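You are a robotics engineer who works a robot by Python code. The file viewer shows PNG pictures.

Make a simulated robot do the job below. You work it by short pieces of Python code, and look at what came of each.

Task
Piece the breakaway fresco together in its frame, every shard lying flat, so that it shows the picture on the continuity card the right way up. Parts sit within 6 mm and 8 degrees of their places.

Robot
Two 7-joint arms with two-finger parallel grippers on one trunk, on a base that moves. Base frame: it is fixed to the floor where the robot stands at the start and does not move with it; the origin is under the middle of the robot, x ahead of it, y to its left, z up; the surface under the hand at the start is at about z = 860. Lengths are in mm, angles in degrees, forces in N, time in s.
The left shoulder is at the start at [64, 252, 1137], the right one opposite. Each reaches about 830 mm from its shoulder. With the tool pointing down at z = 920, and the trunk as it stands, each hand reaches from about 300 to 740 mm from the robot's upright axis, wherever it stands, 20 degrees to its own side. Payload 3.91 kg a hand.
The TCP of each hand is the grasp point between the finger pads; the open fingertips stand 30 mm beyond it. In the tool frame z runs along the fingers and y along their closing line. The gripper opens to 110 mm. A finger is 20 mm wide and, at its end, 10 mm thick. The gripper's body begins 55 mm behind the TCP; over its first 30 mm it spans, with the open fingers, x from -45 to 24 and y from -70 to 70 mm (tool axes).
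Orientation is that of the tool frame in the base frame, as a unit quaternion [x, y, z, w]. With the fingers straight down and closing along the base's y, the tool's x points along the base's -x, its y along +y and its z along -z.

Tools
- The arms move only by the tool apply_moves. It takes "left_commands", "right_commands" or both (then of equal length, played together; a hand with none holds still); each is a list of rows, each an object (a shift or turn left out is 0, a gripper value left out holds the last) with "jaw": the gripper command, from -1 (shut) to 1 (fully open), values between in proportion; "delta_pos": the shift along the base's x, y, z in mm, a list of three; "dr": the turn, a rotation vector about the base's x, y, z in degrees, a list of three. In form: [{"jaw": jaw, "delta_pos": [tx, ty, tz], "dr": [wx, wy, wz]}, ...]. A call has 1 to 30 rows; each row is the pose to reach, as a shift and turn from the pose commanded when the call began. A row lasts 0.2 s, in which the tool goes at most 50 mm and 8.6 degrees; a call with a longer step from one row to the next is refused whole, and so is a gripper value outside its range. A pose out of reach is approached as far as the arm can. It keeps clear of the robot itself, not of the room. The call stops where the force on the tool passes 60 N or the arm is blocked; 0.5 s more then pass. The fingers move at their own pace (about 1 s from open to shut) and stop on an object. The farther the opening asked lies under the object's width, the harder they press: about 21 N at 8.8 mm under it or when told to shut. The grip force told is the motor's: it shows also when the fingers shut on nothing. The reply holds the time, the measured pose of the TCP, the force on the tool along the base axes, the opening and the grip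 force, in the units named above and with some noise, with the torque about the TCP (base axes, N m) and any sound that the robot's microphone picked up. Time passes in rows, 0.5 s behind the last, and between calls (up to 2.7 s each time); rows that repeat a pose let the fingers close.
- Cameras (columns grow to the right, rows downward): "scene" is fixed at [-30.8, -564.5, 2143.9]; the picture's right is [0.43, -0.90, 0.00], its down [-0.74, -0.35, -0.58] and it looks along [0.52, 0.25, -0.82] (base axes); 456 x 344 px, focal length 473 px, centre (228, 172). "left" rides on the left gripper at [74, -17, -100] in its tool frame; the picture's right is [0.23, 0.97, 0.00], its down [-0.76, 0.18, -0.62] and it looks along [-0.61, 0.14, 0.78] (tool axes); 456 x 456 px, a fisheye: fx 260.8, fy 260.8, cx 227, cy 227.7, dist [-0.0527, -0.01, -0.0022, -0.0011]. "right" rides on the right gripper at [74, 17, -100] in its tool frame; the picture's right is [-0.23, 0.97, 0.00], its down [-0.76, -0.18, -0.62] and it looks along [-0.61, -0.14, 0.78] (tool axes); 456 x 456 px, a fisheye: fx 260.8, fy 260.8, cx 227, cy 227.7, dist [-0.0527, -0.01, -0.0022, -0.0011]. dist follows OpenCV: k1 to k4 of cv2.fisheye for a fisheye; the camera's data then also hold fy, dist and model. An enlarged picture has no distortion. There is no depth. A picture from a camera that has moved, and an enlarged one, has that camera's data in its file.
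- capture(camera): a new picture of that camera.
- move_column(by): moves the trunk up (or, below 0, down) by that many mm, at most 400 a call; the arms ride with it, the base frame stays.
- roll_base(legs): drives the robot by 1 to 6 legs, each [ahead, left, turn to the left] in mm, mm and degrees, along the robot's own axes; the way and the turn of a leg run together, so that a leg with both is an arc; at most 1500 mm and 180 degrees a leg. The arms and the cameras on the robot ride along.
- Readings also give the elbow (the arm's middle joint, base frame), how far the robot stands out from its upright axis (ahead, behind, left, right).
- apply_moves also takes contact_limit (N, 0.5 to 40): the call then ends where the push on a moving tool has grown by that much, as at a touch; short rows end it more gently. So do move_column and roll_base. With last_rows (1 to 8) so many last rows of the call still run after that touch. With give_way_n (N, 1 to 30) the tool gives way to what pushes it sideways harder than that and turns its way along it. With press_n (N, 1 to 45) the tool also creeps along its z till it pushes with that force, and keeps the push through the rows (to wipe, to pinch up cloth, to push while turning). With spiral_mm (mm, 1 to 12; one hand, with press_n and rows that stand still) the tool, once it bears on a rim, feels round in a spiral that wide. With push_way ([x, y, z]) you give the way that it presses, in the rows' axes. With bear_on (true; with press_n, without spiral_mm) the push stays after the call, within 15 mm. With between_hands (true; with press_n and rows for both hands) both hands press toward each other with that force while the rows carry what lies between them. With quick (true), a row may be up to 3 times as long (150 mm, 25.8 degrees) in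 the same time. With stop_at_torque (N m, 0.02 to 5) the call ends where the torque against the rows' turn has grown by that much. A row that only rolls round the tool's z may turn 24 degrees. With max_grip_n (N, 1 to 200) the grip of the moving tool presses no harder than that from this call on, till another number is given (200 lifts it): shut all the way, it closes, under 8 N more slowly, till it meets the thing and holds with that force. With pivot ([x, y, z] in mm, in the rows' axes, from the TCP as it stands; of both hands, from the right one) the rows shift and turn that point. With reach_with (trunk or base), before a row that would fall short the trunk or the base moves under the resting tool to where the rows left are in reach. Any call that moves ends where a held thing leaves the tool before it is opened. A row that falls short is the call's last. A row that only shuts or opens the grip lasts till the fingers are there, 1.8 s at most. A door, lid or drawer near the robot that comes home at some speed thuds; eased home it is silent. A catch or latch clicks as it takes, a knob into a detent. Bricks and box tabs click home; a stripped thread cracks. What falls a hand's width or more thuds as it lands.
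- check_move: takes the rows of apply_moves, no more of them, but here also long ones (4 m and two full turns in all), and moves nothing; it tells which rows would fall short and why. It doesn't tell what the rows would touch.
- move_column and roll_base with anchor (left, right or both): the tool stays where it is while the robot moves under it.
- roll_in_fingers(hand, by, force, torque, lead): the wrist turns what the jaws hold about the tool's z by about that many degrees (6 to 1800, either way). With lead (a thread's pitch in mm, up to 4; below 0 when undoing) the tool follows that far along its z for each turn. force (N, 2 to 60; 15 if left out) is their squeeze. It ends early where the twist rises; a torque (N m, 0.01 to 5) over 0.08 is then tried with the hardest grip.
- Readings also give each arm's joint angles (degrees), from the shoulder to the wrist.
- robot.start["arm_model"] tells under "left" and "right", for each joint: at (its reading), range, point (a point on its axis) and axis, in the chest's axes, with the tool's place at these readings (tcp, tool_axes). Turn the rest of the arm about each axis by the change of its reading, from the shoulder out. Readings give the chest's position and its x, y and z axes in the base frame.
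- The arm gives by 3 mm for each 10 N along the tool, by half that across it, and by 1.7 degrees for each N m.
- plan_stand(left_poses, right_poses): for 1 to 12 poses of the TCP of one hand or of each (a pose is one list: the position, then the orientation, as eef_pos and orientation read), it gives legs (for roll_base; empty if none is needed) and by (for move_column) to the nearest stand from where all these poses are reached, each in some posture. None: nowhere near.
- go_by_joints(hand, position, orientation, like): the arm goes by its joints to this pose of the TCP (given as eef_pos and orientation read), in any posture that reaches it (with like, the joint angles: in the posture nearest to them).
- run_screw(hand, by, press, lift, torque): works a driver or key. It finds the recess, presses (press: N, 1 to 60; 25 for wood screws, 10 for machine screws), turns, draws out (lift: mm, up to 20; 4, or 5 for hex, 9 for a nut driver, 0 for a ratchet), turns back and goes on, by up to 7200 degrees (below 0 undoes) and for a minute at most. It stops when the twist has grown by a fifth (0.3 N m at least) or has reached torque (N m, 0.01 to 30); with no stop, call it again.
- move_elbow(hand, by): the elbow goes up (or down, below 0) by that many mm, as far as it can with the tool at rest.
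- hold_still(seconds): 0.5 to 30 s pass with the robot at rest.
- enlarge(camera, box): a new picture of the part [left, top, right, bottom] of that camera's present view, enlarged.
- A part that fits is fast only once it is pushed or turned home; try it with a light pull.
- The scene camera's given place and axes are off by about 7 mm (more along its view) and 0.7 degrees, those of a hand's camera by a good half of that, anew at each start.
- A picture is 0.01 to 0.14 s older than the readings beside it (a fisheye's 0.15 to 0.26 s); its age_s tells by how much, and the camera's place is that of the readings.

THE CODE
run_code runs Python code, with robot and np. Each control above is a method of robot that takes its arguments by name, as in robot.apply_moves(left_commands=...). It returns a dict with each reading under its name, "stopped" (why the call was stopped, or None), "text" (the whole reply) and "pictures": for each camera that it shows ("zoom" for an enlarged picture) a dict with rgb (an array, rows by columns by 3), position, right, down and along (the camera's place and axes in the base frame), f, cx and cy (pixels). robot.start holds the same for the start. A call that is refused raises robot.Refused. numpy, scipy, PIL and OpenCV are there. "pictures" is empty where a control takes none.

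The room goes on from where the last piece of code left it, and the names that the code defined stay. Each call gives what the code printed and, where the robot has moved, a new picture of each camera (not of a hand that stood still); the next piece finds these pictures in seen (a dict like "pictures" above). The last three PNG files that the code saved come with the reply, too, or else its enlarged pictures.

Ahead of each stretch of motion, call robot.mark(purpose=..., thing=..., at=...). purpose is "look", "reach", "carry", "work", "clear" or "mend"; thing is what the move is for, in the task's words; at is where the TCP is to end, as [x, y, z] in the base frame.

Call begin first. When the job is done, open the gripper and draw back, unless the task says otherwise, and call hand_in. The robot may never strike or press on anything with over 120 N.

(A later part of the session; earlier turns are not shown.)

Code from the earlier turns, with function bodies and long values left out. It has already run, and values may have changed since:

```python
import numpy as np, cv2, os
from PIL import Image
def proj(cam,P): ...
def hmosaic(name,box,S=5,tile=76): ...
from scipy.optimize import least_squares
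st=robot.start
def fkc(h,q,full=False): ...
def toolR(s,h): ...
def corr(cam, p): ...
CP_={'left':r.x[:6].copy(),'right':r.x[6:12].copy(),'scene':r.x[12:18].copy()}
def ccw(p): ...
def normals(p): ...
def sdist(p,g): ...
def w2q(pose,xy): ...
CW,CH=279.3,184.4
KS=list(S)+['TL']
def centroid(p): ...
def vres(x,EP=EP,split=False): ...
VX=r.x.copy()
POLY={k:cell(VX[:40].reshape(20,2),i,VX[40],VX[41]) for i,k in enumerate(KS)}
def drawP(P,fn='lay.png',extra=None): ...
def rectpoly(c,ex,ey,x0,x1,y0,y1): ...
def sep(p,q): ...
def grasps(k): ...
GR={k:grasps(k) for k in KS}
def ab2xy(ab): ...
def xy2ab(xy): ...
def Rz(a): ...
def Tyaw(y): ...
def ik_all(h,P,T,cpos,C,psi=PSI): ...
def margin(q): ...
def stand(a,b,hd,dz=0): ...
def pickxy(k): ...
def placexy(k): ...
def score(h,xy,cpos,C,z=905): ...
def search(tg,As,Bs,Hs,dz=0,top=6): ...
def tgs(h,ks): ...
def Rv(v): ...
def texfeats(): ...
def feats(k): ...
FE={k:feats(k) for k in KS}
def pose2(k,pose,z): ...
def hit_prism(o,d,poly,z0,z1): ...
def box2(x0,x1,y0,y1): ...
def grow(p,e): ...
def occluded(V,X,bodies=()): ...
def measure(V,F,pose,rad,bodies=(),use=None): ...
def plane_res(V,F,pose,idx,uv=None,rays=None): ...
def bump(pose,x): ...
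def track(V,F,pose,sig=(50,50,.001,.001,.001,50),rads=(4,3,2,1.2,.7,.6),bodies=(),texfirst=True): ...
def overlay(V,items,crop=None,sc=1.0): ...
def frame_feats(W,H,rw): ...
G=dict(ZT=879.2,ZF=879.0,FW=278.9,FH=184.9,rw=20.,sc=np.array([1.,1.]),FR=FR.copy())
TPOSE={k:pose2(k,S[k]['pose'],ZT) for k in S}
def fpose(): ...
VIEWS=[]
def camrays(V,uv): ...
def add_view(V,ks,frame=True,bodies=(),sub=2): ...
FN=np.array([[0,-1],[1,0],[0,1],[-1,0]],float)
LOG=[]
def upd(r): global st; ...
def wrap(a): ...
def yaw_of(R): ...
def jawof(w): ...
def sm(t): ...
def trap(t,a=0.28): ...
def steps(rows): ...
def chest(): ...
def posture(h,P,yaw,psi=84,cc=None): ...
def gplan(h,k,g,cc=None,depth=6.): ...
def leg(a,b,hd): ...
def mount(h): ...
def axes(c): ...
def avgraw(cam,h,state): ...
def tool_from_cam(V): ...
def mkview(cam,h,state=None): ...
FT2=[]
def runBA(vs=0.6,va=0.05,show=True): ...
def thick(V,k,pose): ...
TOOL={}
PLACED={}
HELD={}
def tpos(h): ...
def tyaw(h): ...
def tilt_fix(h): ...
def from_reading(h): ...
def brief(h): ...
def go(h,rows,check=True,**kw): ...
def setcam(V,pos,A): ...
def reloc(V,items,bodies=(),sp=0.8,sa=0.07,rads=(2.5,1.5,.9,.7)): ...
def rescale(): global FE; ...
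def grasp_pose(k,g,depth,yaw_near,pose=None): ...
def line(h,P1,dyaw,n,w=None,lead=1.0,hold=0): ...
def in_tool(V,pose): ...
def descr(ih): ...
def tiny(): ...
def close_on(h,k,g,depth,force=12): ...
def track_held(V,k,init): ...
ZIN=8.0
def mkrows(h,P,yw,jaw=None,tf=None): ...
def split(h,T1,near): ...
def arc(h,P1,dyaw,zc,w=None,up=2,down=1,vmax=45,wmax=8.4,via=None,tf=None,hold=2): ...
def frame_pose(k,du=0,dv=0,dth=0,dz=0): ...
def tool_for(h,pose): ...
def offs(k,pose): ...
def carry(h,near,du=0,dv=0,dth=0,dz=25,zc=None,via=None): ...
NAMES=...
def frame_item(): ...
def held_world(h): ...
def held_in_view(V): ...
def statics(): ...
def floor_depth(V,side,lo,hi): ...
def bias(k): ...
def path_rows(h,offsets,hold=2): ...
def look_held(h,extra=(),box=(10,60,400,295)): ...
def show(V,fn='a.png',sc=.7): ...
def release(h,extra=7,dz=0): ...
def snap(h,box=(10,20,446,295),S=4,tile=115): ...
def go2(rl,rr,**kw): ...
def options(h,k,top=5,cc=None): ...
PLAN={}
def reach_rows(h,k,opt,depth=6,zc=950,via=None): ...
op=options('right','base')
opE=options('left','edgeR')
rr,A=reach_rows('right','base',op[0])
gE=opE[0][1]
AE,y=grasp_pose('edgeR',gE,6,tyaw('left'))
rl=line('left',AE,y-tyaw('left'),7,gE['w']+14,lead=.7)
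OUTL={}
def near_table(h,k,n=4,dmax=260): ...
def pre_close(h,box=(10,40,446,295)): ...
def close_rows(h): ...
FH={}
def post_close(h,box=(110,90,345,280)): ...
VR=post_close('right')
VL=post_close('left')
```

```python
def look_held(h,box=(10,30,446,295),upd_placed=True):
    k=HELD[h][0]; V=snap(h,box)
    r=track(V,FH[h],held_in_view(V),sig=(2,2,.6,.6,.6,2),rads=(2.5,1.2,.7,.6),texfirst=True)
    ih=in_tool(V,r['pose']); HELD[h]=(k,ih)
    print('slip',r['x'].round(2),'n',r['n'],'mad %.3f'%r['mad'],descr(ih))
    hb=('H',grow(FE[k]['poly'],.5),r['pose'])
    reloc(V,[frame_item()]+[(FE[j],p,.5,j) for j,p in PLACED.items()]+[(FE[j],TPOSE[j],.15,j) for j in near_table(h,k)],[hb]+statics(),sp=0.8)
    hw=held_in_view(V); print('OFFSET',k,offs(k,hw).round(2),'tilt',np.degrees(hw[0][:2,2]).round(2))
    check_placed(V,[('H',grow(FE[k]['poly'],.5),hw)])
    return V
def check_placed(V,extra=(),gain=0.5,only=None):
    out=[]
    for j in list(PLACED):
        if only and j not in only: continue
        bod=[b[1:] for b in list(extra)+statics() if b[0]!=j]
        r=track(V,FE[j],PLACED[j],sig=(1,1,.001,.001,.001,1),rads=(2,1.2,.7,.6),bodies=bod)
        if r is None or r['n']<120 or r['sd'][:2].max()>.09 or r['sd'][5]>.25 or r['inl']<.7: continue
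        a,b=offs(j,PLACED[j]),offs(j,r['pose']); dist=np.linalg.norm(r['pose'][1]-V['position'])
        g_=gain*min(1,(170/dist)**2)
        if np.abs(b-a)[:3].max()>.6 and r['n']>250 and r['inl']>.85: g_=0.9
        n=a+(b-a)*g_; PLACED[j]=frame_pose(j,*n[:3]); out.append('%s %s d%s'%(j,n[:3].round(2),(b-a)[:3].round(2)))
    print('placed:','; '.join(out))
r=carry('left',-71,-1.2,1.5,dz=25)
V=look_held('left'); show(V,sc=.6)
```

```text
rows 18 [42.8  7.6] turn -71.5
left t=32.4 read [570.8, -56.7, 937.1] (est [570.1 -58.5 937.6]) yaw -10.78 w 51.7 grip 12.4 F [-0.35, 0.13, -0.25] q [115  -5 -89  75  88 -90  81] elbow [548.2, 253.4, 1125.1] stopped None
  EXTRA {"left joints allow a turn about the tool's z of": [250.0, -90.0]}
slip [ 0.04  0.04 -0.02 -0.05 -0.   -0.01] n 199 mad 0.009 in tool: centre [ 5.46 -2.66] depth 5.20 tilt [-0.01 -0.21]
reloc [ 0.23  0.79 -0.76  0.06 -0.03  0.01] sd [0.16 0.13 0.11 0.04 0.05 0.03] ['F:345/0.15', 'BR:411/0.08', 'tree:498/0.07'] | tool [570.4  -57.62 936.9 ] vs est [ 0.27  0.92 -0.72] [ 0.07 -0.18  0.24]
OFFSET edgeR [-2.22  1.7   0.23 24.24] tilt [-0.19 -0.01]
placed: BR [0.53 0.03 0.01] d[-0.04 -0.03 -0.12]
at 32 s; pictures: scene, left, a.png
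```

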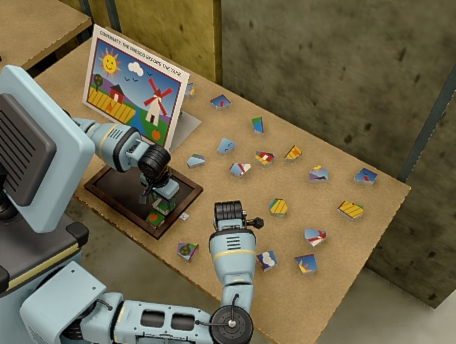

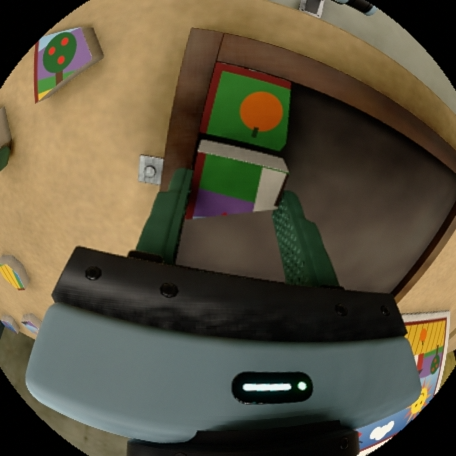

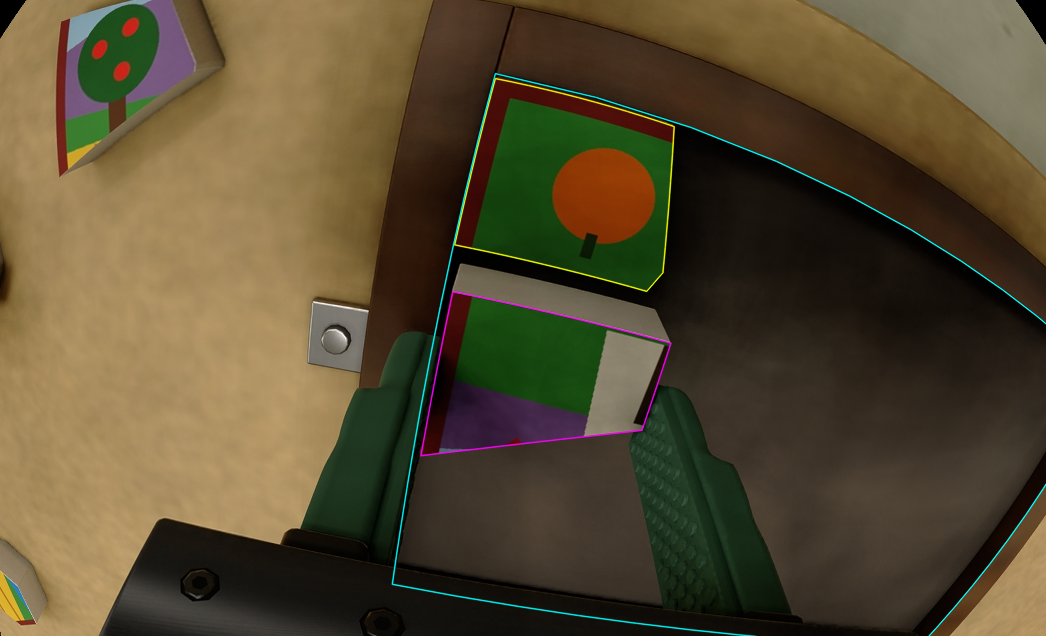

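```python
from scipy.optimize import minimize
WG=0.9
def build_seams():
    out=[]
    for a in KS:
        p=POLY[a]; n=normals(p)
        for i in range(len(p)):
            A,B=p[i],p[(i+1)%len(p)]; m=(A+B)/2+n[i]*1.8
            if abs(m[0])>CW/2 or abs(m[1])>CH/2: out+=[(a,None,n[i],e,WG) for e in (A,B)]; continue
            b=min((j for j in KS if j!=a),key=lambda j:sdist(POLY[j],m[None])[0])
            if a<b: out+=[(a,b,n[i],e,2*VX[40]) for e in (A,B)]
    return out
SE=build_seams()
def gapmat():
    M=np.zeros((len(SE),3*len(KS))); g=np.array([s[4] for s in SE])
    for r,(a,b,n,e,_) in enumerate(SE):
        for j,sg in ((a,-1),(b,1)):
            if j is None: continue
            d=e-FE[j]['c']; i=3*KS.index(j); M[r,i:i+3]=sg*np.array([n[0],n[1],np.radians(1)*(d[0]*n[1]-d[1]*n[0])])
    return M,g
GM,G0=gapmat()
def state_vec(over={}):
    x=np.zeros(3*len(KS))
    for j,p in PLACED.items(): x[3*KS.index(j):3*KS.index(j)+3]=offs(j,p)[:3]
    for j,o in over.items(): x[3*KS.index(j):3*KS.index(j)+3]=o[:3]
    return x
def now_rows(k): return np.array([(a==k and (b is None or b in PLACED)) or (b==k and a in PLACED) for a,b,*_ in SE])
def gaps_of(k,o):
    g=G0+GM@state_vec({k:o}); out={}
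    for r in np.nonzero(now_rows(k))[0]:
        a,b,n=SE[r][:3]; nm=(b if a==k else a) or 'wall%+d%+d'%(round(n[0]),round(n[1])); out.setdefault(nm,[]).append(round(float(g[r]),2))
    return out
def plan_target(k):
    x0=state_vec(); free=np.repeat([j not in PLACED for j in KS],3); now=now_rows(k)
    need=np.where(now,0.75,1.3); act=np.abs(GM[:,free]).sum(1)>0; M=GM[act][:,free]; g=(G0+GM@x0)[act]; need=need[act]
    reg=np.tile([.15,.15,1.5],free.sum()//3)
    def f(z):
        e=np.exp(-(g+M@z-need)/.4); return e.sum()+(reg*z*z).sum(), -M.T@e/.4+2*reg*z
    z=minimize(f,np.zeros(free.sum()),jac=True,method='L-BFGS-B').x; x=x0.copy(); x[free]=z; i=3*KS.index(k); t=x[i:i+3]
    gn=(G0+GM@x)[now]; Mk=GM[now][:,i:i+3]
    if now.any():
        e=minimize(lambda d:np.exp(-(gn+Mk@d)/.5).sum()+.012*(d[0]**2+d[1]**2)+.5*d[2]**2,np.zeros(3)).x
    else: e=np.zeros(3)
    fut=(G0+GM@x)[act&~now]
    print('target',t.round(2),gaps_of(k,t),'| entry',(t+e).round(2),'min gap %.2f'%((gn+Mk@e).min() if now.any() else 9),'| later seams min %.2f'%(fut.min() if len(fut) else 9))
    return t,t+e
def fingers_over(h,o,extra=7):
    k=HELD[h][0]; P,T=tool_for(h,frame_pose(k,*o[:3])); w=st[h+'_width']/2; hit=[]
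    for s in (1,-1):
        fp=ccw(np.array([(P+T@[x,s*y,30])[:2] for x,y in ((-10.5,w-.5),(10.5,w-.5),(10.5,w+10.5+extra/2),(-10.5,w+10.5+extra/2))]))
        for j,(R,t) in PLACED.items():
            if sep(fp,FE[j]['poly']@R[:2,:2].T+t[:2])<1.0: hit.append(j)
    return hit
def insert(h,tips=0.9,limit=4):
    k=HELD[h][0]; t,e=plan_target(k); hit=set(fingers_over(h,t)+fingers_over(h,e)); depth=30-HELD[h][1][1][2]
    zf=depth+tips if hit else 0.2; PLAN[h].update(t=t,e=e,zf=zf,hit=hit); print('fingers over',hit,'final dz %.1f'%zf)
    z0=offs(k,held_world(h))[3]
    seq=[(0,max(22.5,z0-1.5)),(0,21),(0,19.3),(0,17.3)]
    rest=[(0,.74),(.25,.45),(.65,.2),(.93,.05),(1,0)] if not hit else [(.15,.66),(.55,.32),(.9,.08),(1,0)]
    seq+=[(f,zf+(17.3-zf)*s) for f,s in rest]
    return go(h,path_rows(h,[(*(e+(t-e)*f),z) for f,z in seq]),contact_limit=limit)
r=insert('left')
V=look_held('left'); print(gaps_of('edgeR',offs('edgeR',held_world('left')))); show(V,sc=.6)
```

```text
target [ 0.18 -0.27  0.07] {'BR': [0.95, 0.89], 'wall+1+0': [0.7, 0.75]} | entry [-1.42  1.18  0.07] min gap 2.29 | later seams min 0.87
fingers over set() final dz 0.2
left t=34.8 read [568.4, -59.5, 912.7] (est [568.1 -59.6 912.8]) yaw -11.25 w 51.7 grip 11.9 F [0.09, 0.05, -0.47] q [112  -6 -91  74  86 -88  80] elbow [544.6, 248.2, 1109.2] stopped None
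  EXTRA {"left joints allow a turn about the tool's z of": [250.0, -90.0]}
slip [ 0.01 -0.   -0.03  0.01  0.04  0.02] n 199 mad 0.011 in tool: centre [ 5.45 -2.65] depth 5.17 tilt [-0.05 -0.21]
reloc [ 0.56 -0.58  0.23  0.   -0.02 -0.03] sd [0.15 0.12 0.1  0.04 0.06 0.03] ['F:256/0.15', 'BR:375/0.07', 'tree:528/0.07'] | tool [568.68 -60.23 913.09] vs est [ 0.6  -0.62  0.25] [ 0.07 -0.11 -0.28]
OFFSET edgeR [ 0.61  0.48 -0.18  0.4 ] tilt [-0.07 -0.07]
placed: BR [ 0.52  0.03 -0.04] d[-0.02  0.   -0.1 ]
{'BR': [1.61, 1.74], 'wall+1+0': [0.35, 0.2]}
at 35 s; pictures: scene, left, a.png
```

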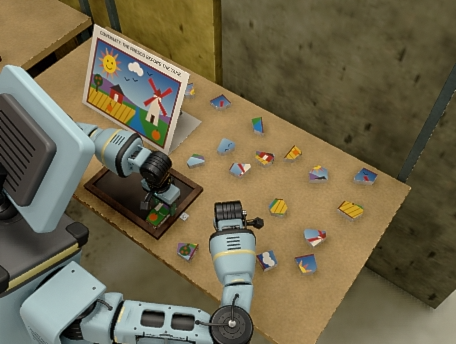

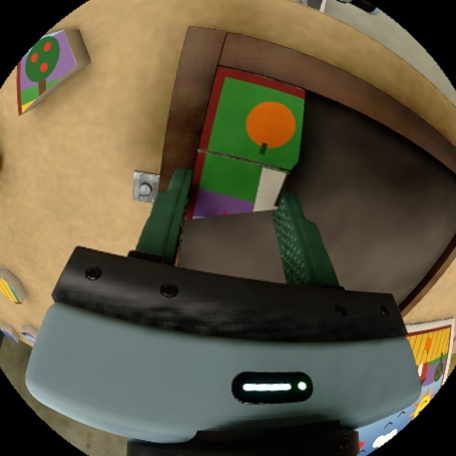

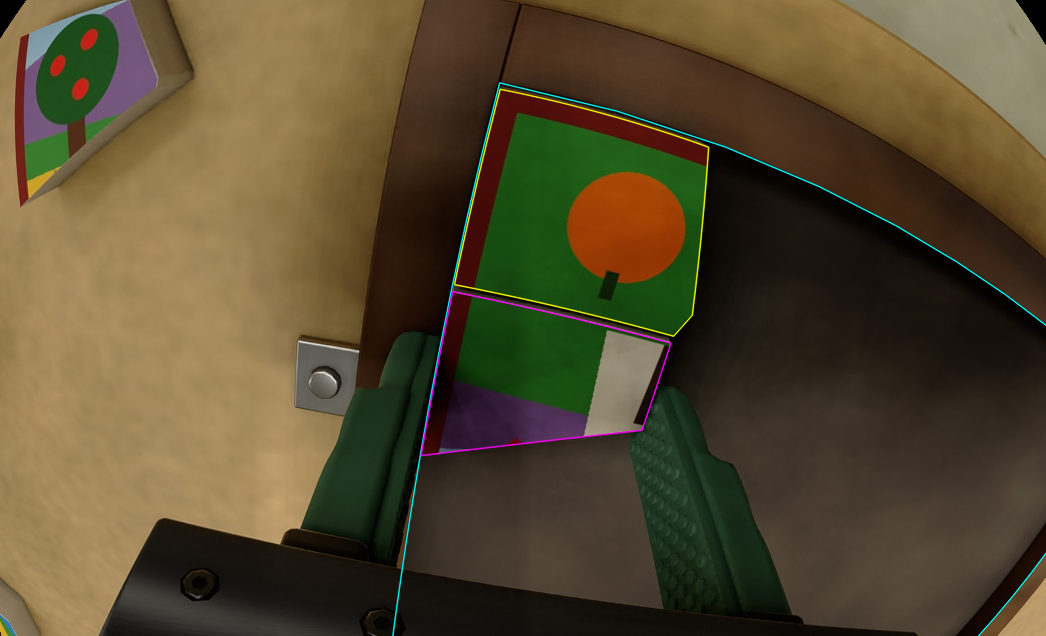

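```python
def finish(h,t=None,extra=7,thr=0.35,zf=None):
    k=HELD[h][0]; p=PLAN[h]; t=p['t'] if t is None else np.array(t,float); o=offs(k,held_world(h)); zf=p['zf'] if zf is None else zf
    w=jawof(st[h+'_width']+extra); d=t-o[:3]
    if np.hypot(d[0],d[1])+abs(d[2])*.5>thr or o[3]-zf>1.0:
        rows=path_rows(h,[(*t,zf)],hold=1); o=np.r_[t,zf]
    else: rows=[]
    last=dict(rows[-1]) if rows else dict(delta_pos=[0,0,0],dr=[0,0,0])
    rows+=[dict(last,jaw=w),dict(last,jaw=w)]
    robot.mark(purpose='carry' if len(rows)>2 else 'clear',thing=NAMES[k],at=(tpos(h)+last['delta_pos']).round(1).tolist())
    r=go(h,rows,check=False); PLACED[k]=frame_pose(k,*o[:3]); del HELD[h]
    return after(h,k)
def after(h,k):
    V=snap(h,(10,30,446,295))
    reloc(V,[frame_item()]+[(FE[j],p,.5,j) for j,p in PLACED.items() if j!=k]+[(FE[j],TPOSE[j],.15,j) for j in near_table(h,k)],statics(),sp=0.6)
    bod=[b[1:] for b in statics() if b[0]!=k]
    r6=track(V,FE[k],PLACED[k],sig=(3,3,3,2,2,3),rads=(4,3,2,1.2,.7,.6),bodies=bod)
    r=track(V,FE[k],frame_pose(k,*offs(k,r6['pose'])[:3]),sig=(3,3,.001,.001,.001,3),rads=(2,1.2,.7,.6),bodies=bod)
    PLACED[k]=r['pose']; o=offs(k,r['pose'])
    print('RESTS',k,o[:3].round(2),'mad %.3f'%r['mad'],'| free fit dz %.2f tilt %s'%(offs(k,r6['pose'])[3],np.degrees(r6['pose'][0][:2,2]).round(2)))
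    check_placed(V); print(gaps_of(k,offs(k,PLACED[k]))); return V
V=finish('left',t=(0.5,-0.27,0.05)); show(V,sc=.6)
```

```text
left t=35.9 read [567.7, -60.1, 912.2] (est [568.  -59.9 912.9]) yaw -10.67 w 59.0 grip 0.0 F [-0.01, -0.32, -0.11] q [112  -6 -90  75  86 -88  81] elbow [550.7, 252.8, 1108.5] stopped None
  EXTRA {"left joints allow a turn about the tool's z of": [250.0, -90.0]}
reloc [ 0.02  0.47  0.2   0.07 -0.03 -0.02] sd [0.15 0.12 0.1  0.04 0.06 0.03] ['F:277/0.20', 'BR:417/0.07', 'tree:526/0.07'] | tool [568.06 -59.36 913.12] vs est [0.07 0.57 0.25] [-0.21  0.38  0.24]
RESTS edgeR [-0.25 -0.4   0.09] mad 0.070 | free fit dz -0.11 tilt [0.87 0.24]
placed: BR [ 0.5   0.02 -0.06] d[-0.03 -0.02 -0.04]; edgeR [-0.25 -0.4   0.09] d[ 0. -0.  0.]
{'BR': [0.86, 0.73], 'wall+1+0': [1.12, 1.2]}
at 36 s; pictures: scene, left, a.png
```

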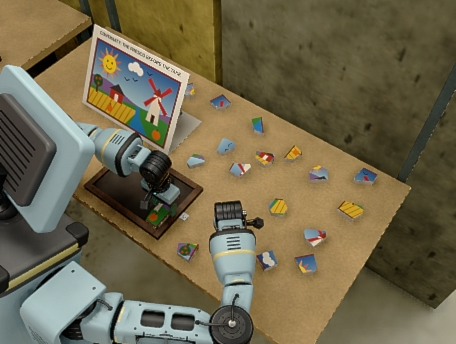

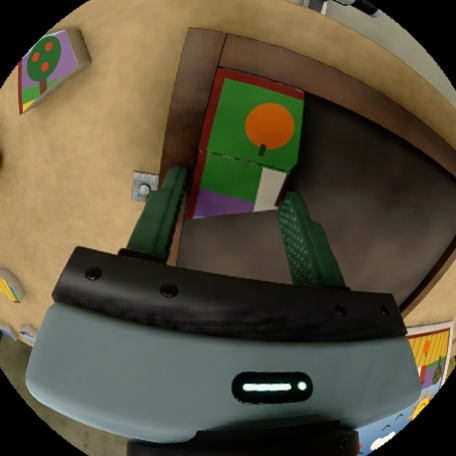

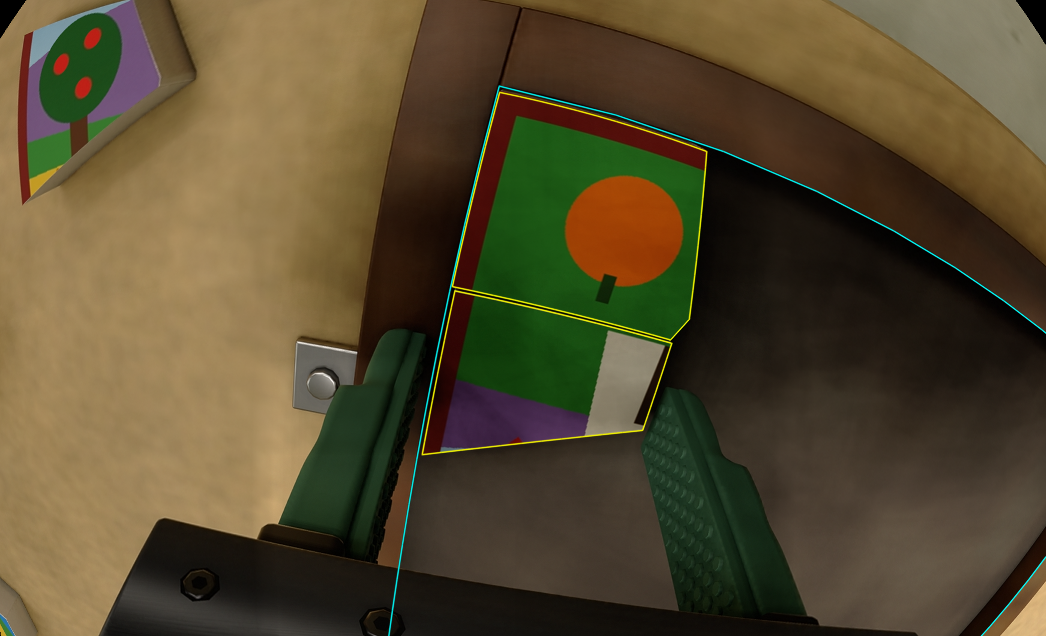

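```python
for h in ('left','right'):
    prev=None
    for L in LOG:
        q=np.array(L[h+'_joint angles'])
        if prev is not None and np.abs(q-prev).max()==0: continue
        prev=q; C=np.array(L['chest axes']).T; P,T=fkc(h,q); Pw=C@P+L['chest position']; Tw=C@T
        print(h,L['t'],q,'fk',Pw.round(1),'read',L[h+'_eef_pos'],'tilt',np.degrees(np.cross([0,0,-1.],Tw[:,2]))[:2].round(2),'chest',L['chest position'],L['chest axes'][0])
tiny()
```

```text
left 3.3 [ 126.     6.2  -71.9   91.1  100.1 -108.6   88.1] fk [ 544.    29.1 1112.3] read [544.6, 28.2, 1111.8] tilt [-0.07  0.07] chest [171.6, 131.9, 1145.5] [0.8756, -0.1728, -0.451]
left 6.9 [114.1  46.5 -87.6  90.4  87.9 -90.3 115. ] fk [728.1 309.1 937.7] read [727.9, 308.4, 938.6] tilt [ 0.02 -0.32] chest [171.5, 131.8, 1145.6] [0.8758, -0.1729, -0.4506]
left 11.2 [114.4  46.5 -87.5  90.5  88.  -90.5 115.1] fk [727.9 307.4 937.2] read [728.3, 308.2, 938.0] tilt [ 0.01 -0.32] chest [171.7, 130.5, 1143.3] [0.8746, -0.1726, -0.453]
left 12.6 [114.3  46.5 -87.5  90.4  88.  -90.4 115. ] fk [728.3 307.6 937.1] read [728.4, 308.3, 937.9] tilt [-0.06 -0.31] chest [171.7, 130.5, 1143.8] [0.8749, -0.1727, -0.4524]
left 21.1 [114.2  46.5 -87.6  90.4  88.  -90.3 115. ] fk [729.3 307.6 938.9] read [728.3, 308.3, 937.5] tilt [-0.05 -0.3 ] chest [172.8, 130.5, 1146.3] [0.8755, -0.1728, -0.4512]
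left 23.1 [114.5  46.6 -87.5  90.5  88.  -90.5 115.1] fk [728.9 309.1 936.9] read [728.4, 308.3, 937.6] tilt [ 0.   -0.38] chest [172.4, 131.4, 1142.6] [0.8743, -0.1726, -0.4537]
left 23.9 [114.5  46.5 -87.5  90.5  88.  -90.5 115.1] fk [728.8 308.3 936.9] read [728.3, 308.3, 937.5] tilt [-0.   -0.38] chest [172.4, 131.4, 1142.6] [0.8743, -0.1726, -0.4537]
left 27.4 [111.1  46.2 -88.2  89.4  86.2 -87.9 114.8] fk [728.7 310.4 903.1] read [728.9, 310.3, 904.6] tilt [0.18 0.42] chest [172.3, 131.4, 1142.5] [0.8743, -0.1726, -0.4538]
left 28.7 [110.9  46.6 -88.   90.   85.7 -87.3 115.1] fk [728.9 310.6 902.7] read [729.0, 309.3, 904.0] tilt [-0.15 -0.27] chest [172.4, 131.4, 1142.5] [0.8742, -0.1726, -0.4538]
left 32.4 [114.6  -5.3 -89.2  75.1  87.6 -90.2  80.8] fk [571.2 -57.6 935.3] read [570.8, -56.7, 937.1] tilt [-0.23 -0.1 ] chest [172.5, 130.4, 1145.0] [0.8762, -0.173, -0.4497]
left 34.8 [112.3  -5.9 -90.6  74.5  85.6 -88.5  80.3] fk [568.9 -60.5 911.1] read [568.4, -59.5, 912.7] tilt [-0.2 -0.2] chest [172.5, 130.4, 1145.0] [0.8762, -0.173, -0.4498]
left 35.9 [112.1  -5.6 -90.3  74.7  85.8 -88.4  80.7] fk [568.5 -59.9 911.4] read [567.7, -60.1, 912.2] tilt [-0.53  0.28] chest [172.5, 130.4, 1145.0] [0.8763, -0.173, -0.4497]
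right 3.3 [ 18.6 114.9  25.7 112.1 119.  -94.8  30.8] fk [ 426.6 -341.3 1133.7] read [426.8, -341.2, 1133.5] tilt [-0.07 -0.08] chest [171.6, 131.9, 1145.5] [0.8756, -0.1728, -0.451]
right 11.2 [114.7  41.9 -78.9  80.3  86.8 -99.3 108.4] fk [ 647.9 -258.1  986.9] read [648.8, -257.4, 988.2] tilt [0.02 0.15] chest [171.7, 130.5, 1143.3] [0.8746, -0.1726, -0.453]
right 12.6 [107.2  42.3 -81.6  80.7  82.7 -90.7 108.2] fk [ 647.  -257.8  903.9] read [648.2, -257.5, 904.5] tilt [0.02 0.08] chest [171.7, 130.5, 1143.8] [0.8749, -0.1727, -0.4524]
right 13.1 [107.1  42.3 -81.6  80.7  82.7 -90.7 108.2] fk [ 646.5 -257.7  902.8] read [648.0, -257.5, 904.3] tilt [0.04 0.17] chest [171.6, 130.6, 1143.7] [0.8749, -0.1727, -0.4525]
right 15.0 [107.1  42.4 -81.5  81.   82.3 -90.5 108.4] fk [ 647.3 -257.9  903.6] read [647.7, -257.9, 902.9] tilt [-0.17 -0.3 ] chest [171.6, 130.5, 1143.7] [0.8749, -0.1727, -0.4525]
right 21.1 [108.9  33.4 -84.  116.3  84.9 -94.   -7.6] fk [524.4 -50.3 930.5] read [522.9, -49.3, 928.5] tilt [ 0.38 -0.02] chest [172.8, 130.5, 1146.3] [0.8755, -0.1728, -0.4512]
right 23.1 [108.6  33.9 -86.2 116.8  83.4 -91.9  -7.4] fk [521.4 -50.4 911.9] read [521.3, -50.9, 912.8] tilt [ 0.4  -0.14] chest [172.4, 131.4, 1142.6] [0.8743, -0.1726, -0.4537]
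right 27.4 [ 106.7   65.5  -84.4  108.2   84.6  -87.7 -108.9] fk [ 522.7 -301.8  902. ] read [523.3, -303.4, 903.6] tilt [-0.14 -0.14] chest [172.3, 131.4, 1142.5] [0.8743, -0.1726, -0.4538]
right 28.7 [ 106.8   65.2  -84.5  108.    84.7  -88.2 -108.8] fk [ 522.6 -301.3  902. ] read [523.3, -303.4, 903.6] tilt [-0.32  0.34] chest [172.4, 131.4, 1142.5] [0.8742, -0.1726, -0.4538]
right 32.4 [ 106.4   65.1  -84.8  107.8   84.5  -87.8 -108.9] fk [ 523.3 -302.5  901.7] read [523.3, -303.4, 903.5] tilt [-0.33  0.33] chest [172.5, 130.4, 1145.0] [0.8762, -0.173, -0.4497]
at 36 s; pictures: n.png
```

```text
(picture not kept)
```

```python
HIST=[]; CMD={'right':None,'left':None}
_apply=robot.apply_moves
def rec(h,rows,r):
    HIST.append(dict(h=h,rows=rows,before=TOOL[h],q0=np.array(LOG[-2][h+'_joint angles']),q1=np.array(r[h+'_joint angles']),cc=chest(),stopped=r['stopped'],after=None))
def go(h,rows,check=True,**kw):
    a,b=steps(rows)
    if a>50 or b>8.6: kw['quick']=True
    if check:
        t=robot.check_move(**{h+'_commands':rows})['text']
        if 'every row is in reach' not in t: print('NOT RUN:',t); raise RuntimeError('reach')
    r=upd(robot.apply_moves(**{h+'_commands':rows},**kw)); rec(h,rows,r)
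    if r['stopped']: from_reading(h)
    else: TOOL[h]=(TOOL[h][0]+rows[-1]['delta_pos'],Rv(rows[-1]['dr'])@TOOL[h][1])
    print(brief(h))
    ex={k:v for k,v in r.items() if k not in robot.start and 'mean force' not in k and 'joints allow' not in k}
    if ex: print('  EXTRA',ex)
    return r
def go2(rl,rr,**kw):
    n=max(len(rl),len(rr)); pad=lambda r:r+[r[-1]]*(n-len(r)); rl,rr=pad(rl),pad(rr)
    if max(steps(rl)[0],steps(rr)[0])>50 or max(steps(rl)[1],steps(rr)[1])>8.6: kw['quick']=True
    t=robot.check_move(left_commands=rl,right_commands=rr)['text']
    if 'short' in t: print('NOT RUN:',t); raise RuntimeError('reach')
    r=upd(robot.apply_moves(left_commands=rl,right_commands=rr,**kw))
    for h,rows in (('left',rl),('right',rr)):
        rec(h,rows,r)
        if r['stopped']: from_reading(h)
        else: TOOL[h]=(TOOL[h][0]+rows[-1]['delta_pos'],Rv(rows[-1]['dr'])@TOOL[h][1])
        print(brief(h))
    return r
def carry_rows(h,zc=950,via=None,dz=24):
    k=HELD[h][0]; t,e=plan_target(k); P,T=tool_for(h,frame_pose(k,*e,dz)); y,tf=split(h,T,PLAN[h]['d'])
    rows=arc(h,P,y,zc,tf=tf,via=via,down=2); print('rows',len(rows),np.round(steps(rows),1),'turn',round(y,1))
    robot.mark(purpose='carry',thing=NAMES[k],at=tool_for(h,frame_pose(k))[0].round(1).tolist()); return rows
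park=np.r_[ab2xy([520,590]),1000]
rl=arc('left',park,20,1000,hold=0)
rr=carry_rows('right')
r=go2(rl,rr)
V=look_held('right'); show(V,sc=.6)
```

```text
target [ 0.08 -0.09  0.01] {'BR': [1.58, 1.58], 'edgeR': [0.89, 0.85]} | entry [-1.5  -0.04  0.01] min gap 2.43 | later seams min 0.86
rows 27 [20.3  8.3] turn -125.8
left t=41.4 read [624.2, 478.6, 999.6] (est [ 623.9  478.9 1000. ]) yaw 8.72 w 59.0 grip 0.1 F [0.16, -0.57, 0.11] q [115  79 -79 113  94 -99  54] elbow [390.7, 673.2, 1141.5] stopped None
right t=41.4 read [567.2, 0.6, 934.2] (est [569.1  -0.2 935.6]) yaw 14.36 w 62.4 grip 12.0 F [0.27, -0.18, -1.01] q [110  22 -84 104  84 -95  55] elbow [433.8, -275.4, 1100.3] stopped None
slip [ 0.03  0.01  0.08  0.01 -0.   -0.01] n 358 mad 0.009 in tool: centre [-0.69 -0.52] depth 6.31 tilt [-0.15  0.36]
reloc [-1.   -0.23 -0.01 -0.01  0.04  0.18] sd [0.17 0.2  0.12 0.04 0.06 0.04] ['F:425/0.40', 'BR:417/0.24', 'edgeR:283/0.12', 'tree:45/0.07'] | tool [568.04  -0.2  935.57] vs est [-1.07 -0.02 -0.05] [-0.26 -0.02  0.04]
OFFSET base [-1.19 -1.02  0.03 24.03] tilt [-0.02  0.25]
placed: BR [ 0.38 -0.16 -0.22] d[-0.25 -0.36 -0.33]; edgeR [-0.29 -0.43 -0.1 ] d[-0.07 -0.06 -0.39]
at 41 s; pictures: scene, right, left, a.png
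```

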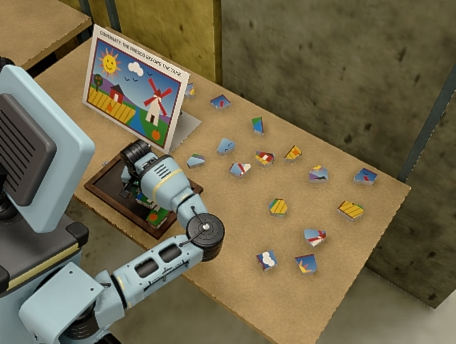

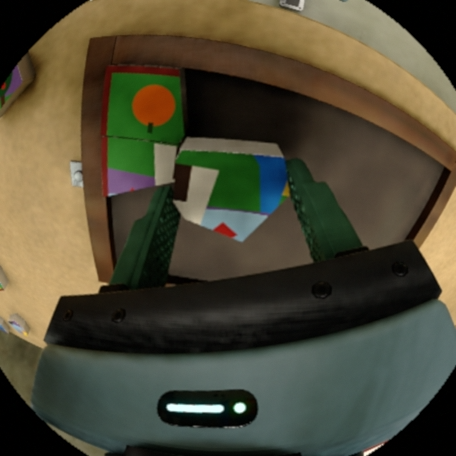

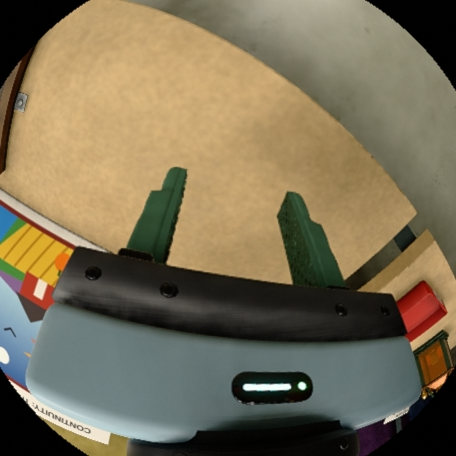

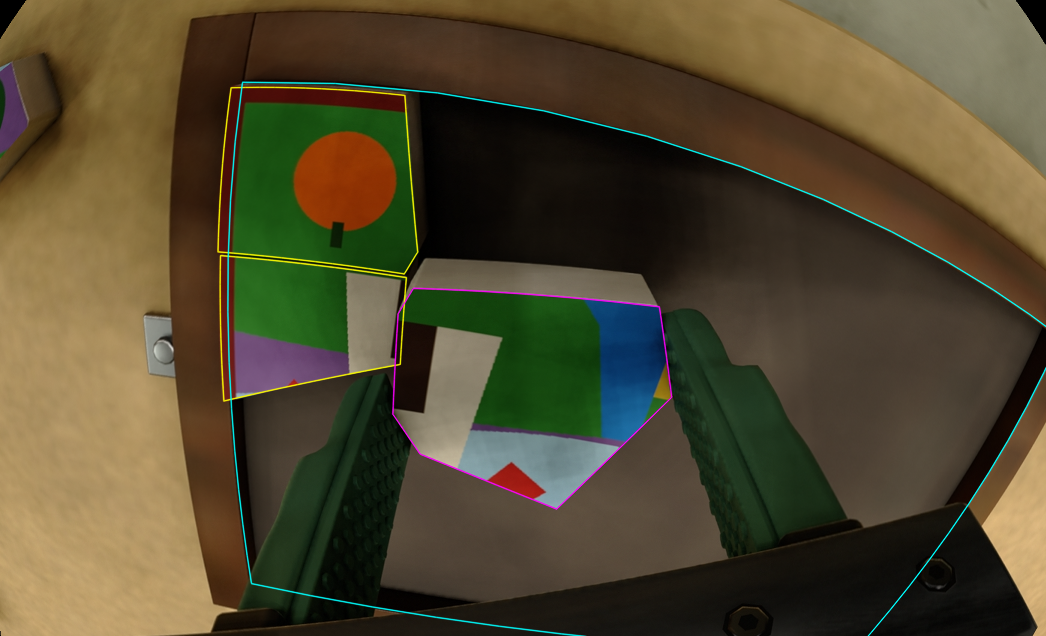

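```python
PLACED['BR']=frame_pose('BR',0.52,0.03,0.0); PLACED['edgeR']=frame_pose('edgeR',-0.25,-0.4,0.09)
V2=mkview({**V,**V['raw']},'right',st); V2['imf']=V['imf']
setcam(V2,V['position'],axes(corr(V['raw'],CP_['right'])))
hb=('H',grow(FE['base']['poly'],.5),held_in_view(V2))
x=reloc(V2,[frame_item()]+[(FE[j],p,.5,j) for j,p in PLACED.items()],[hb]+statics(),sp=2,sa=.6)
F=frame_item()[0]; idx,uv,g=measure(V2,F,fpose(),.9,[b[1:] for b in [hb]+statics()]); e=plane_res(V2,F,fpose(),idx,uv)
for t in range(1,9):
    m=F['ty'][idx]==t
    if m.sum()>6: print(t,m.sum(),[float(np.median(a).round(2)) for a in np.array_split(e[m],4)],np.median(g[m]).round(0))
print(V['raw']['right'],V['raw']['along'],st['right_orientation'],toolR(st,'right')@mount('right')['right'],toolR(st,'right')@mount('right')['along'])
print(offs('base',held_in_view(V2)))
tiny()
```

```text
reloc [ 0.29 -1.28 -0.5   0.23  0.11  0.49] sd [0.3  0.18 0.2  0.04 0.12 0.03] ['F:426/0.08', 'BR:417/0.08', 'edgeR:273/0.08'] | tool [568.2   -0.68 935.  ] vs est [ 0.16 -0.48 -0.57] [0.24 0.07 0.31]
1 133 [-0.1, -0.03, 0.02, -0.13] 96.0
2 21 [-0.07, -0.0, -0.05, 0.0] 102.0
4 25 [-0.03, 0.01, -0.0, -0.02] 104.0
5 135 [-0.26, -0.28, -0.36, -0.43] 60.0
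6 101 [0.08, 0.04, 0.03, 0.01] 154.0
8 11 [0.59, 0.6, 0.62, 0.61] 109.0
[-0.0213  0.9998  0.0026] [ 0.6243  0.0154 -0.781 ] [-0.125, 0.992, 0.001, 0.001] [-0.0203  0.9998  0.0022] [ 0.6242  0.0144 -0.7812]
[-0.8476 -0.8191  0.3451 23.4584]
at 41 s; pictures: n.png
```

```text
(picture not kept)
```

```python
r=upd(robot.hold_still(seconds=0.5)); print(brief('right'),st['right_joint angles'],LOG[-2]['right_joint angles'])
V=snap('right',(10,30,446,295))
hb=('H',grow(FE['base']['poly'],.5),held_in_view(V))
x=reloc(V,[frame_item()]+[(FE[j],p,.5,j) for j,p in PLACED.items()],[hb]+statics(),sp=2,sa=.6)
print(offs('base',held_in_view(V)))
tiny()
```

```text
right t=41.9 read [567.2, 0.5, 934.4] (est [568.2  -0.7 935. ]) yaw 14.36 w 62.4 grip 12.3 F [0.26, -0.18, -0.27] q [110  22 -84 104  84 -95  55] elbow [433.8, -275.4, 1100.3] stopped None [109.8, 22.2, -83.9, 103.5, 84.5, -94.7, 55.2] [109.8, 22.1, -83.9, 103.5, 84.5, -94.7, 55.2]
reloc [ 0.08 -0.39  0.57  0.24  0.04  0.04] sd [0.3  0.19 0.2  0.04 0.12 0.03] ['F:425/0.08', 'BR:417/0.08', 'edgeR:269/0.09'] | tool [568.22  -0.62 935.54] vs est [0.02 0.05 0.54] [ 0.01 -0.07 -0.47]
[-0.9077 -0.786  -0.1291 23.9971]
at 42 s; pictures: scene, n.png
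```

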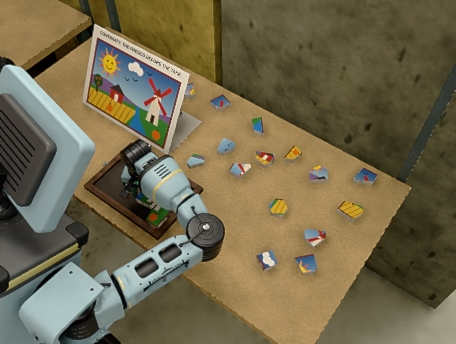

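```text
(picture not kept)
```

```python
G['so']=np.zeros(4); G['ZIN']=8.0
def frame_feats(W,H,rw):
    P=[];N=[];ty=[]; so=G['so']
    for j,(p,sg) in enumerate(((box2(-W/2,W/2,-H/2,H/2),-1),(box2(-W/2-rw-so[3],W/2+rw+so[1],-H/2-rw-so[0],H/2+rw+so[2]),1))):
        n=normals(p)
        for i in range(4):
            A,B=p[i],p[(i+1)%4]; L=np.linalg.norm(B-A); q=A+np.linspace(3/L,1-3/L,int(L/2))[:,None]*(B-A)
            P.append(q);N.append(np.tile(n[i]*sg,(len(q),1)));ty.append(np.full(len(q),1+i+4*j))
    P=np.vstack(P); return dict(p=P,n=np.vstack(N),d=np.zeros((len(P),3)),ty=np.concatenate(ty))
TP0={}
def add_close(V,table=()):
    ob=[]; h=V['hand']; bod=statics()+([('H',grow(FE[HELD[h][0]]['poly'],.5),held_in_view(V))] if h in HELD else [])
    for key,k,p in [(k+'@',k,p) for k,p in PLACED.items()]+[(k,k,TPOSE[k]) for k in table]:
        r=track(V,FE[k],p,sig=(2,2,.001,.001,.001,2),rads=(2,1.2,.7,.6),bodies=[b[1:] for b in bod if b[0]!=k])
        if r is None or r['n']<150 or r['inl']<.7: continue
        ob.append((key,r['idx'][::2],camrays(V,r['uv'][::2]),None))
    F=frame_item()[0]; idx,uv,g=measure(V,F,fpose(),1.0,[b[1:] for b in bod])
    if len(idx)>30: ob.append(('F',F['ty'][idx],camrays(V,uv),None))
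    VIEWS.append(dict(raw=V['raw'],hand=h,ob=ob)); return [o[0] for o in ob]
def runBA(vs=0.7,va=0.06,show=True):
    ks=sorted({o[0] for v in VIEWS for o in v['ob']}-{'F'}); hs=['left','right','scene']
    getp=lambda k: PLACED[k[:-1]] if k[-1]=='@' else TPOSE[k]
    x0=np.r_[CP_['left'],CP_['right'],CP_['scene'],G['ZT'],G['ZF'],G['FW'],G['FH'],G['ZIN'],G['sc'],G['FR'],.95,0,G['so']]
    x0=np.r_[x0,np.concatenate([np.r_[yaw_of(getp(k)[0]),getp(k)[1][:2]] for k in ks]),np.concatenate([v.get('e',np.zeros(6)) for v in VIEWS])]
    o0=34; o1=o0+3*len(ks); SG=np.array([[.01]*3+[.001]*3 if v['hand']=='scene' else [vs]*3+[va]*3 for v in VIEWS])
    def f(x,split=False):
        r=[];info=[]
        for vi,v in enumerate(VIEWS):
            h=hs.index(v['hand']); e=x[o1+6*vi:o1+6*vi+6]; c=corr(v['raw'],x[6*h:6*h+6]+e); A=np.array([c['right'],c['down'],c['along']]); o=c['position']
            for k,idx,cr,_ in v['ob']:
                d=cr@A
                if k=='F':
                    q=w2q(x[25:28],(o+d*((x[19]-o[2])/d[:,2])[:,None])[:,:2]); t=idx-1; n=FN[t%4]
                    rr=(q*n).sum(1)-np.where(t%2==0,x[21],x[20])/2-(t//4)*(G['rw']+x[30:34][t%4])
                else:
                    j=o0+3*ks.index(k); z=x[18]+(x[22] if k[-1]=='@' else 0); F=FE[k.rstrip('@')]
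                    q=w2q(x[j:j+3],(o+d*((z-o[2])/d[:,2])[:,None])[:,:2])
                    rr=((q-F['p'][idx]*x[23:25])*F['n'][idx]).sum(1)
                r.append(rr/0.2); info.append((vi,k,len(rr),np.median(np.abs(rr)).round(3)))
        r=np.concatenate(r); r=np.sign(r)*np.sqrt(np.log1p(r*r))*0.4
        if split: return info
        pr=[x[:6]/[2,2,5,.25,.25,.25],x[6:12]/[2,2,5,.25,.25,.25],x[12:18]/[4,4,8,.45,.45,.45],[(x[28]-1)/.05,x[29]/.3,(x[22]-8)/.5],(x[23:25]-1)/.0005,x[30:34]/.5,(x[o1:].reshape(-1,6)/SG).ravel()]
        for h,c,(a,b),uv in FT2:
            pr.append((proj(corr(c,x[:6] if h=='left' else x[6:12]),np.array([a*x[28],b+np.sign(b)*x[29],30]))-uv)/1.5)
        return np.concatenate([r]+pr)
    s=least_squares(f,x0,x_scale='jac',max_nfev=15); x=s.x; sd=np.sqrt(np.diag(np.linalg.inv(s.jac.T@s.jac)))
    if show:
        for i,h in enumerate(hs): print(h,x[6*i:6*i+6].round(2),sd[6*i:6*i+6].round(2),'was',CP_[h].round(2))
        print('ZT ZF FW FH ZIN sc FR',x[18:34].round(3),'\n sd',sd[18:34].round(3)); print('view noise',x[o1:].reshape(-1,6)[-5:].round(2)); print('worst',sorted([(float(d),a,b) for a,b,c,d in f(x,True)])[-5:])
    global ZIN
    for i,h in enumerate(hs): CP_[h]=x[6*i:6*i+6].copy()
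    for vi,v in enumerate(VIEWS): v['e']=x[o1+6*vi:o1+6*vi+6].copy()
    old={k:offs(k,p) for k,p in PLACED.items()}
    G.update(ZT=x[18],ZF=x[19],FW=x[20],FH=x[21],ZIN=x[22],sc=x[23:25].copy(),FR=x[25:28].copy(),so=x[30:34].copy()); ZIN=x[22]
    for k in PLACED: PLACED[k]=frame_pose(k,*old[k][:3])
    for k in TPOSE: TPOSE[k]=(TPOSE[k][0],np.r_[TPOSE[k][1][:2],x[18]])
    for i,k in enumerate(ks):
        p=(Rz(x[o0+3*i]),np.r_[x[o0+3*i+1:o0+3*i+3],x[18]+(x[22] if k[-1]=='@' else 0)])
        if k[-1]=='@': PLACED[k[:-1]]=p
        else: TPOSE[k]=p
    print({k:offs(k,p)[:3].round(2).tolist() for k,p in PLACED.items()})
    return x
print(add_close(V))
CPold={h:v.copy() for h,v in CP_.items()}
x=runBA(); tiny()
```

```text
['BR@', 'edgeR@', 'F']
left [-5.46 -0.61 -3.99  0.34  0.16 -0.27] [0.19 0.19 0.57 0.05 0.05 0.05] was [-5.45 -0.59 -4.01  0.34  0.16 -0.28]
right [-0.67  0.94  5.65  0.02 -0.35  0.36] [0.14 0.15 0.51 0.03 0.04 0.04] was [-0.67  0.89  5.73  0.   -0.35  0.36]
scene [  2.44  -3.44 -10.69  -0.01  -0.02   0.32] [0.91 0.64 0.74 0.02 0.04 0.04] was [  2.13  -3.72 -11.09  -0.01  -0.01   0.31]
ZT ZF FW FH ZIN sc FR [ 879.738  879.159  280.136  185.152    8.272    1.       1.    -101.158  611.37    46.894    0.955    0.492   -0.171   -0.005    0.094    0.253] 
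 sd [0.536 0.543 0.154 0.09  0.276 0.    0.    0.046 0.342 0.286 0.008 0.196 0.029 0.038 0.035 0.055]
view noise [[-0.    0.   -0.   -0.   -0.    0.  ]
 [-0.18 -1.2   0.12  0.01 -0.07 -0.06]
 [ 0.05 -1.57  0.18  0.03  0.   -0.  ]
 [-0.07 -0.32 -1.1  -0.   -0.04  0.02]
 [-0.06  0.86 -0.16  0.02  0.01  0.01]]
worst [(0.108, 2, 'mill'), (0.109, 3, 'hill'), (0.11, 2, 'hill'), (0.121, 2, 'birds'), (0.147, 4, 'F')]
{'BR': [0.01, -0.04, 0.03], 'edgeR': [-0.82, -0.43, 0.09]}
at 42 s; pictures: n.png
```

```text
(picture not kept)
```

```python
def settle(): upd(robot.hold_still(seconds=0.5))
def redo(V):
    h=V['hand']; P=V['tool'][0]; c=corr(V['raw'],CP_[h]); A=axes(c); m=corr(mount(h),CP_[h]); T=A@axes(m).T
    setcam(V,P+T@m['position'],A)
    bod=statics()+([('H',grow(FE[HELD[h][0]]['poly'],.5),held_in_view(V))] if h in HELD else [])
    reloc(V,[frame_item()]+[(FE[j],p,.5,j) for j,p in PLACED.items()],bod,sp=1,sa=.1)
    if h in HELD: print('OFFSET',offs(HELD[h][0],held_in_view(V)).round(2))
redo(V)
_reloc=reloc
def reloc(V,items,bodies=(),sp=0.8,sa=0.1,rads=(2.5,1.5,.9,.7)):
    x=_reloc(V,items,bodies,sp,sa,rads)
    for e in HIST[::-1]:
        if e['h']==V['hand']: e['after']=V['tool']; break
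    return x
r=insert('right'); settle()
V=look_held('right'); print(gaps_of('base',offs('base',held_world('right'))),add_close(V)); show(V,sc=.6)
```

```text
reloc [-0.07  0.47  0.14  0.03  0.05 -0.01] sd [0.19 0.16 0.14 0.04 0.07 0.03] ['F:424/0.06', 'BR:417/0.08', 'edgeR:262/0.06'] | tool [568.06  -0.12 935.61] vs est [-0.16  0.5   0.07] [-0.21  0.01 -0.04]
OFFSET [-1.56 -0.83 -0.17 23.92]
target [-0.19 -0.04  0.  ] {'BR': [1.4, 1.4], 'edgeR': [0.59, 0.55]} | entry [-1.99 -0.    0.  ] min gap 2.34 | later seams min 0.88
fingers over {'edgeR'} final dz 7.2
right t=44.1 read [569.1, -0.8, 917.0] (est [568.6  -1.7 918.9]) yaw 14.82 w 62.4 grip 12.4 F [0.22, -0.37, -0.31] q [108  22 -85 103  83 -93  54] elbow [432.5, -273.4, 1094.2] stopped None
slip [-0.05 -0.    0.09  0.03  0.04  0.01] n 358 mad 0.009 in tool: centre [-0.64 -0.51] depth 6.41 tilt [-0.18  0.32]
reloc [ 1.09  0.43 -0.12  0.08 -0.01 -0.01] sd [0.17 0.16 0.14 0.04 0.07 0.03] ['F:340/0.07', 'BR:417/0.08', 'edgeR:251/0.06'] | tool [569.67  -1.16 918.81] vs est [ 1.1   0.54 -0.1 ] [-0.21 -0.04  0.34]
OFFSET base [-0.85  0.92  0.35  7.21] tilt [0.   0.18]
placed: BR [ 0.01 -0.02  0.06] d[0.01 0.04 0.07]; edgeR [-0.82 -0.43  0.11] d[ 0.   -0.    0.04]
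{'BR': [2.33, 2.3], 'edgeR': [1.1, 1.21]} ['BR@', 'edgeR@', 'F']
at 45 s; pictures: scene, right, a.png
```

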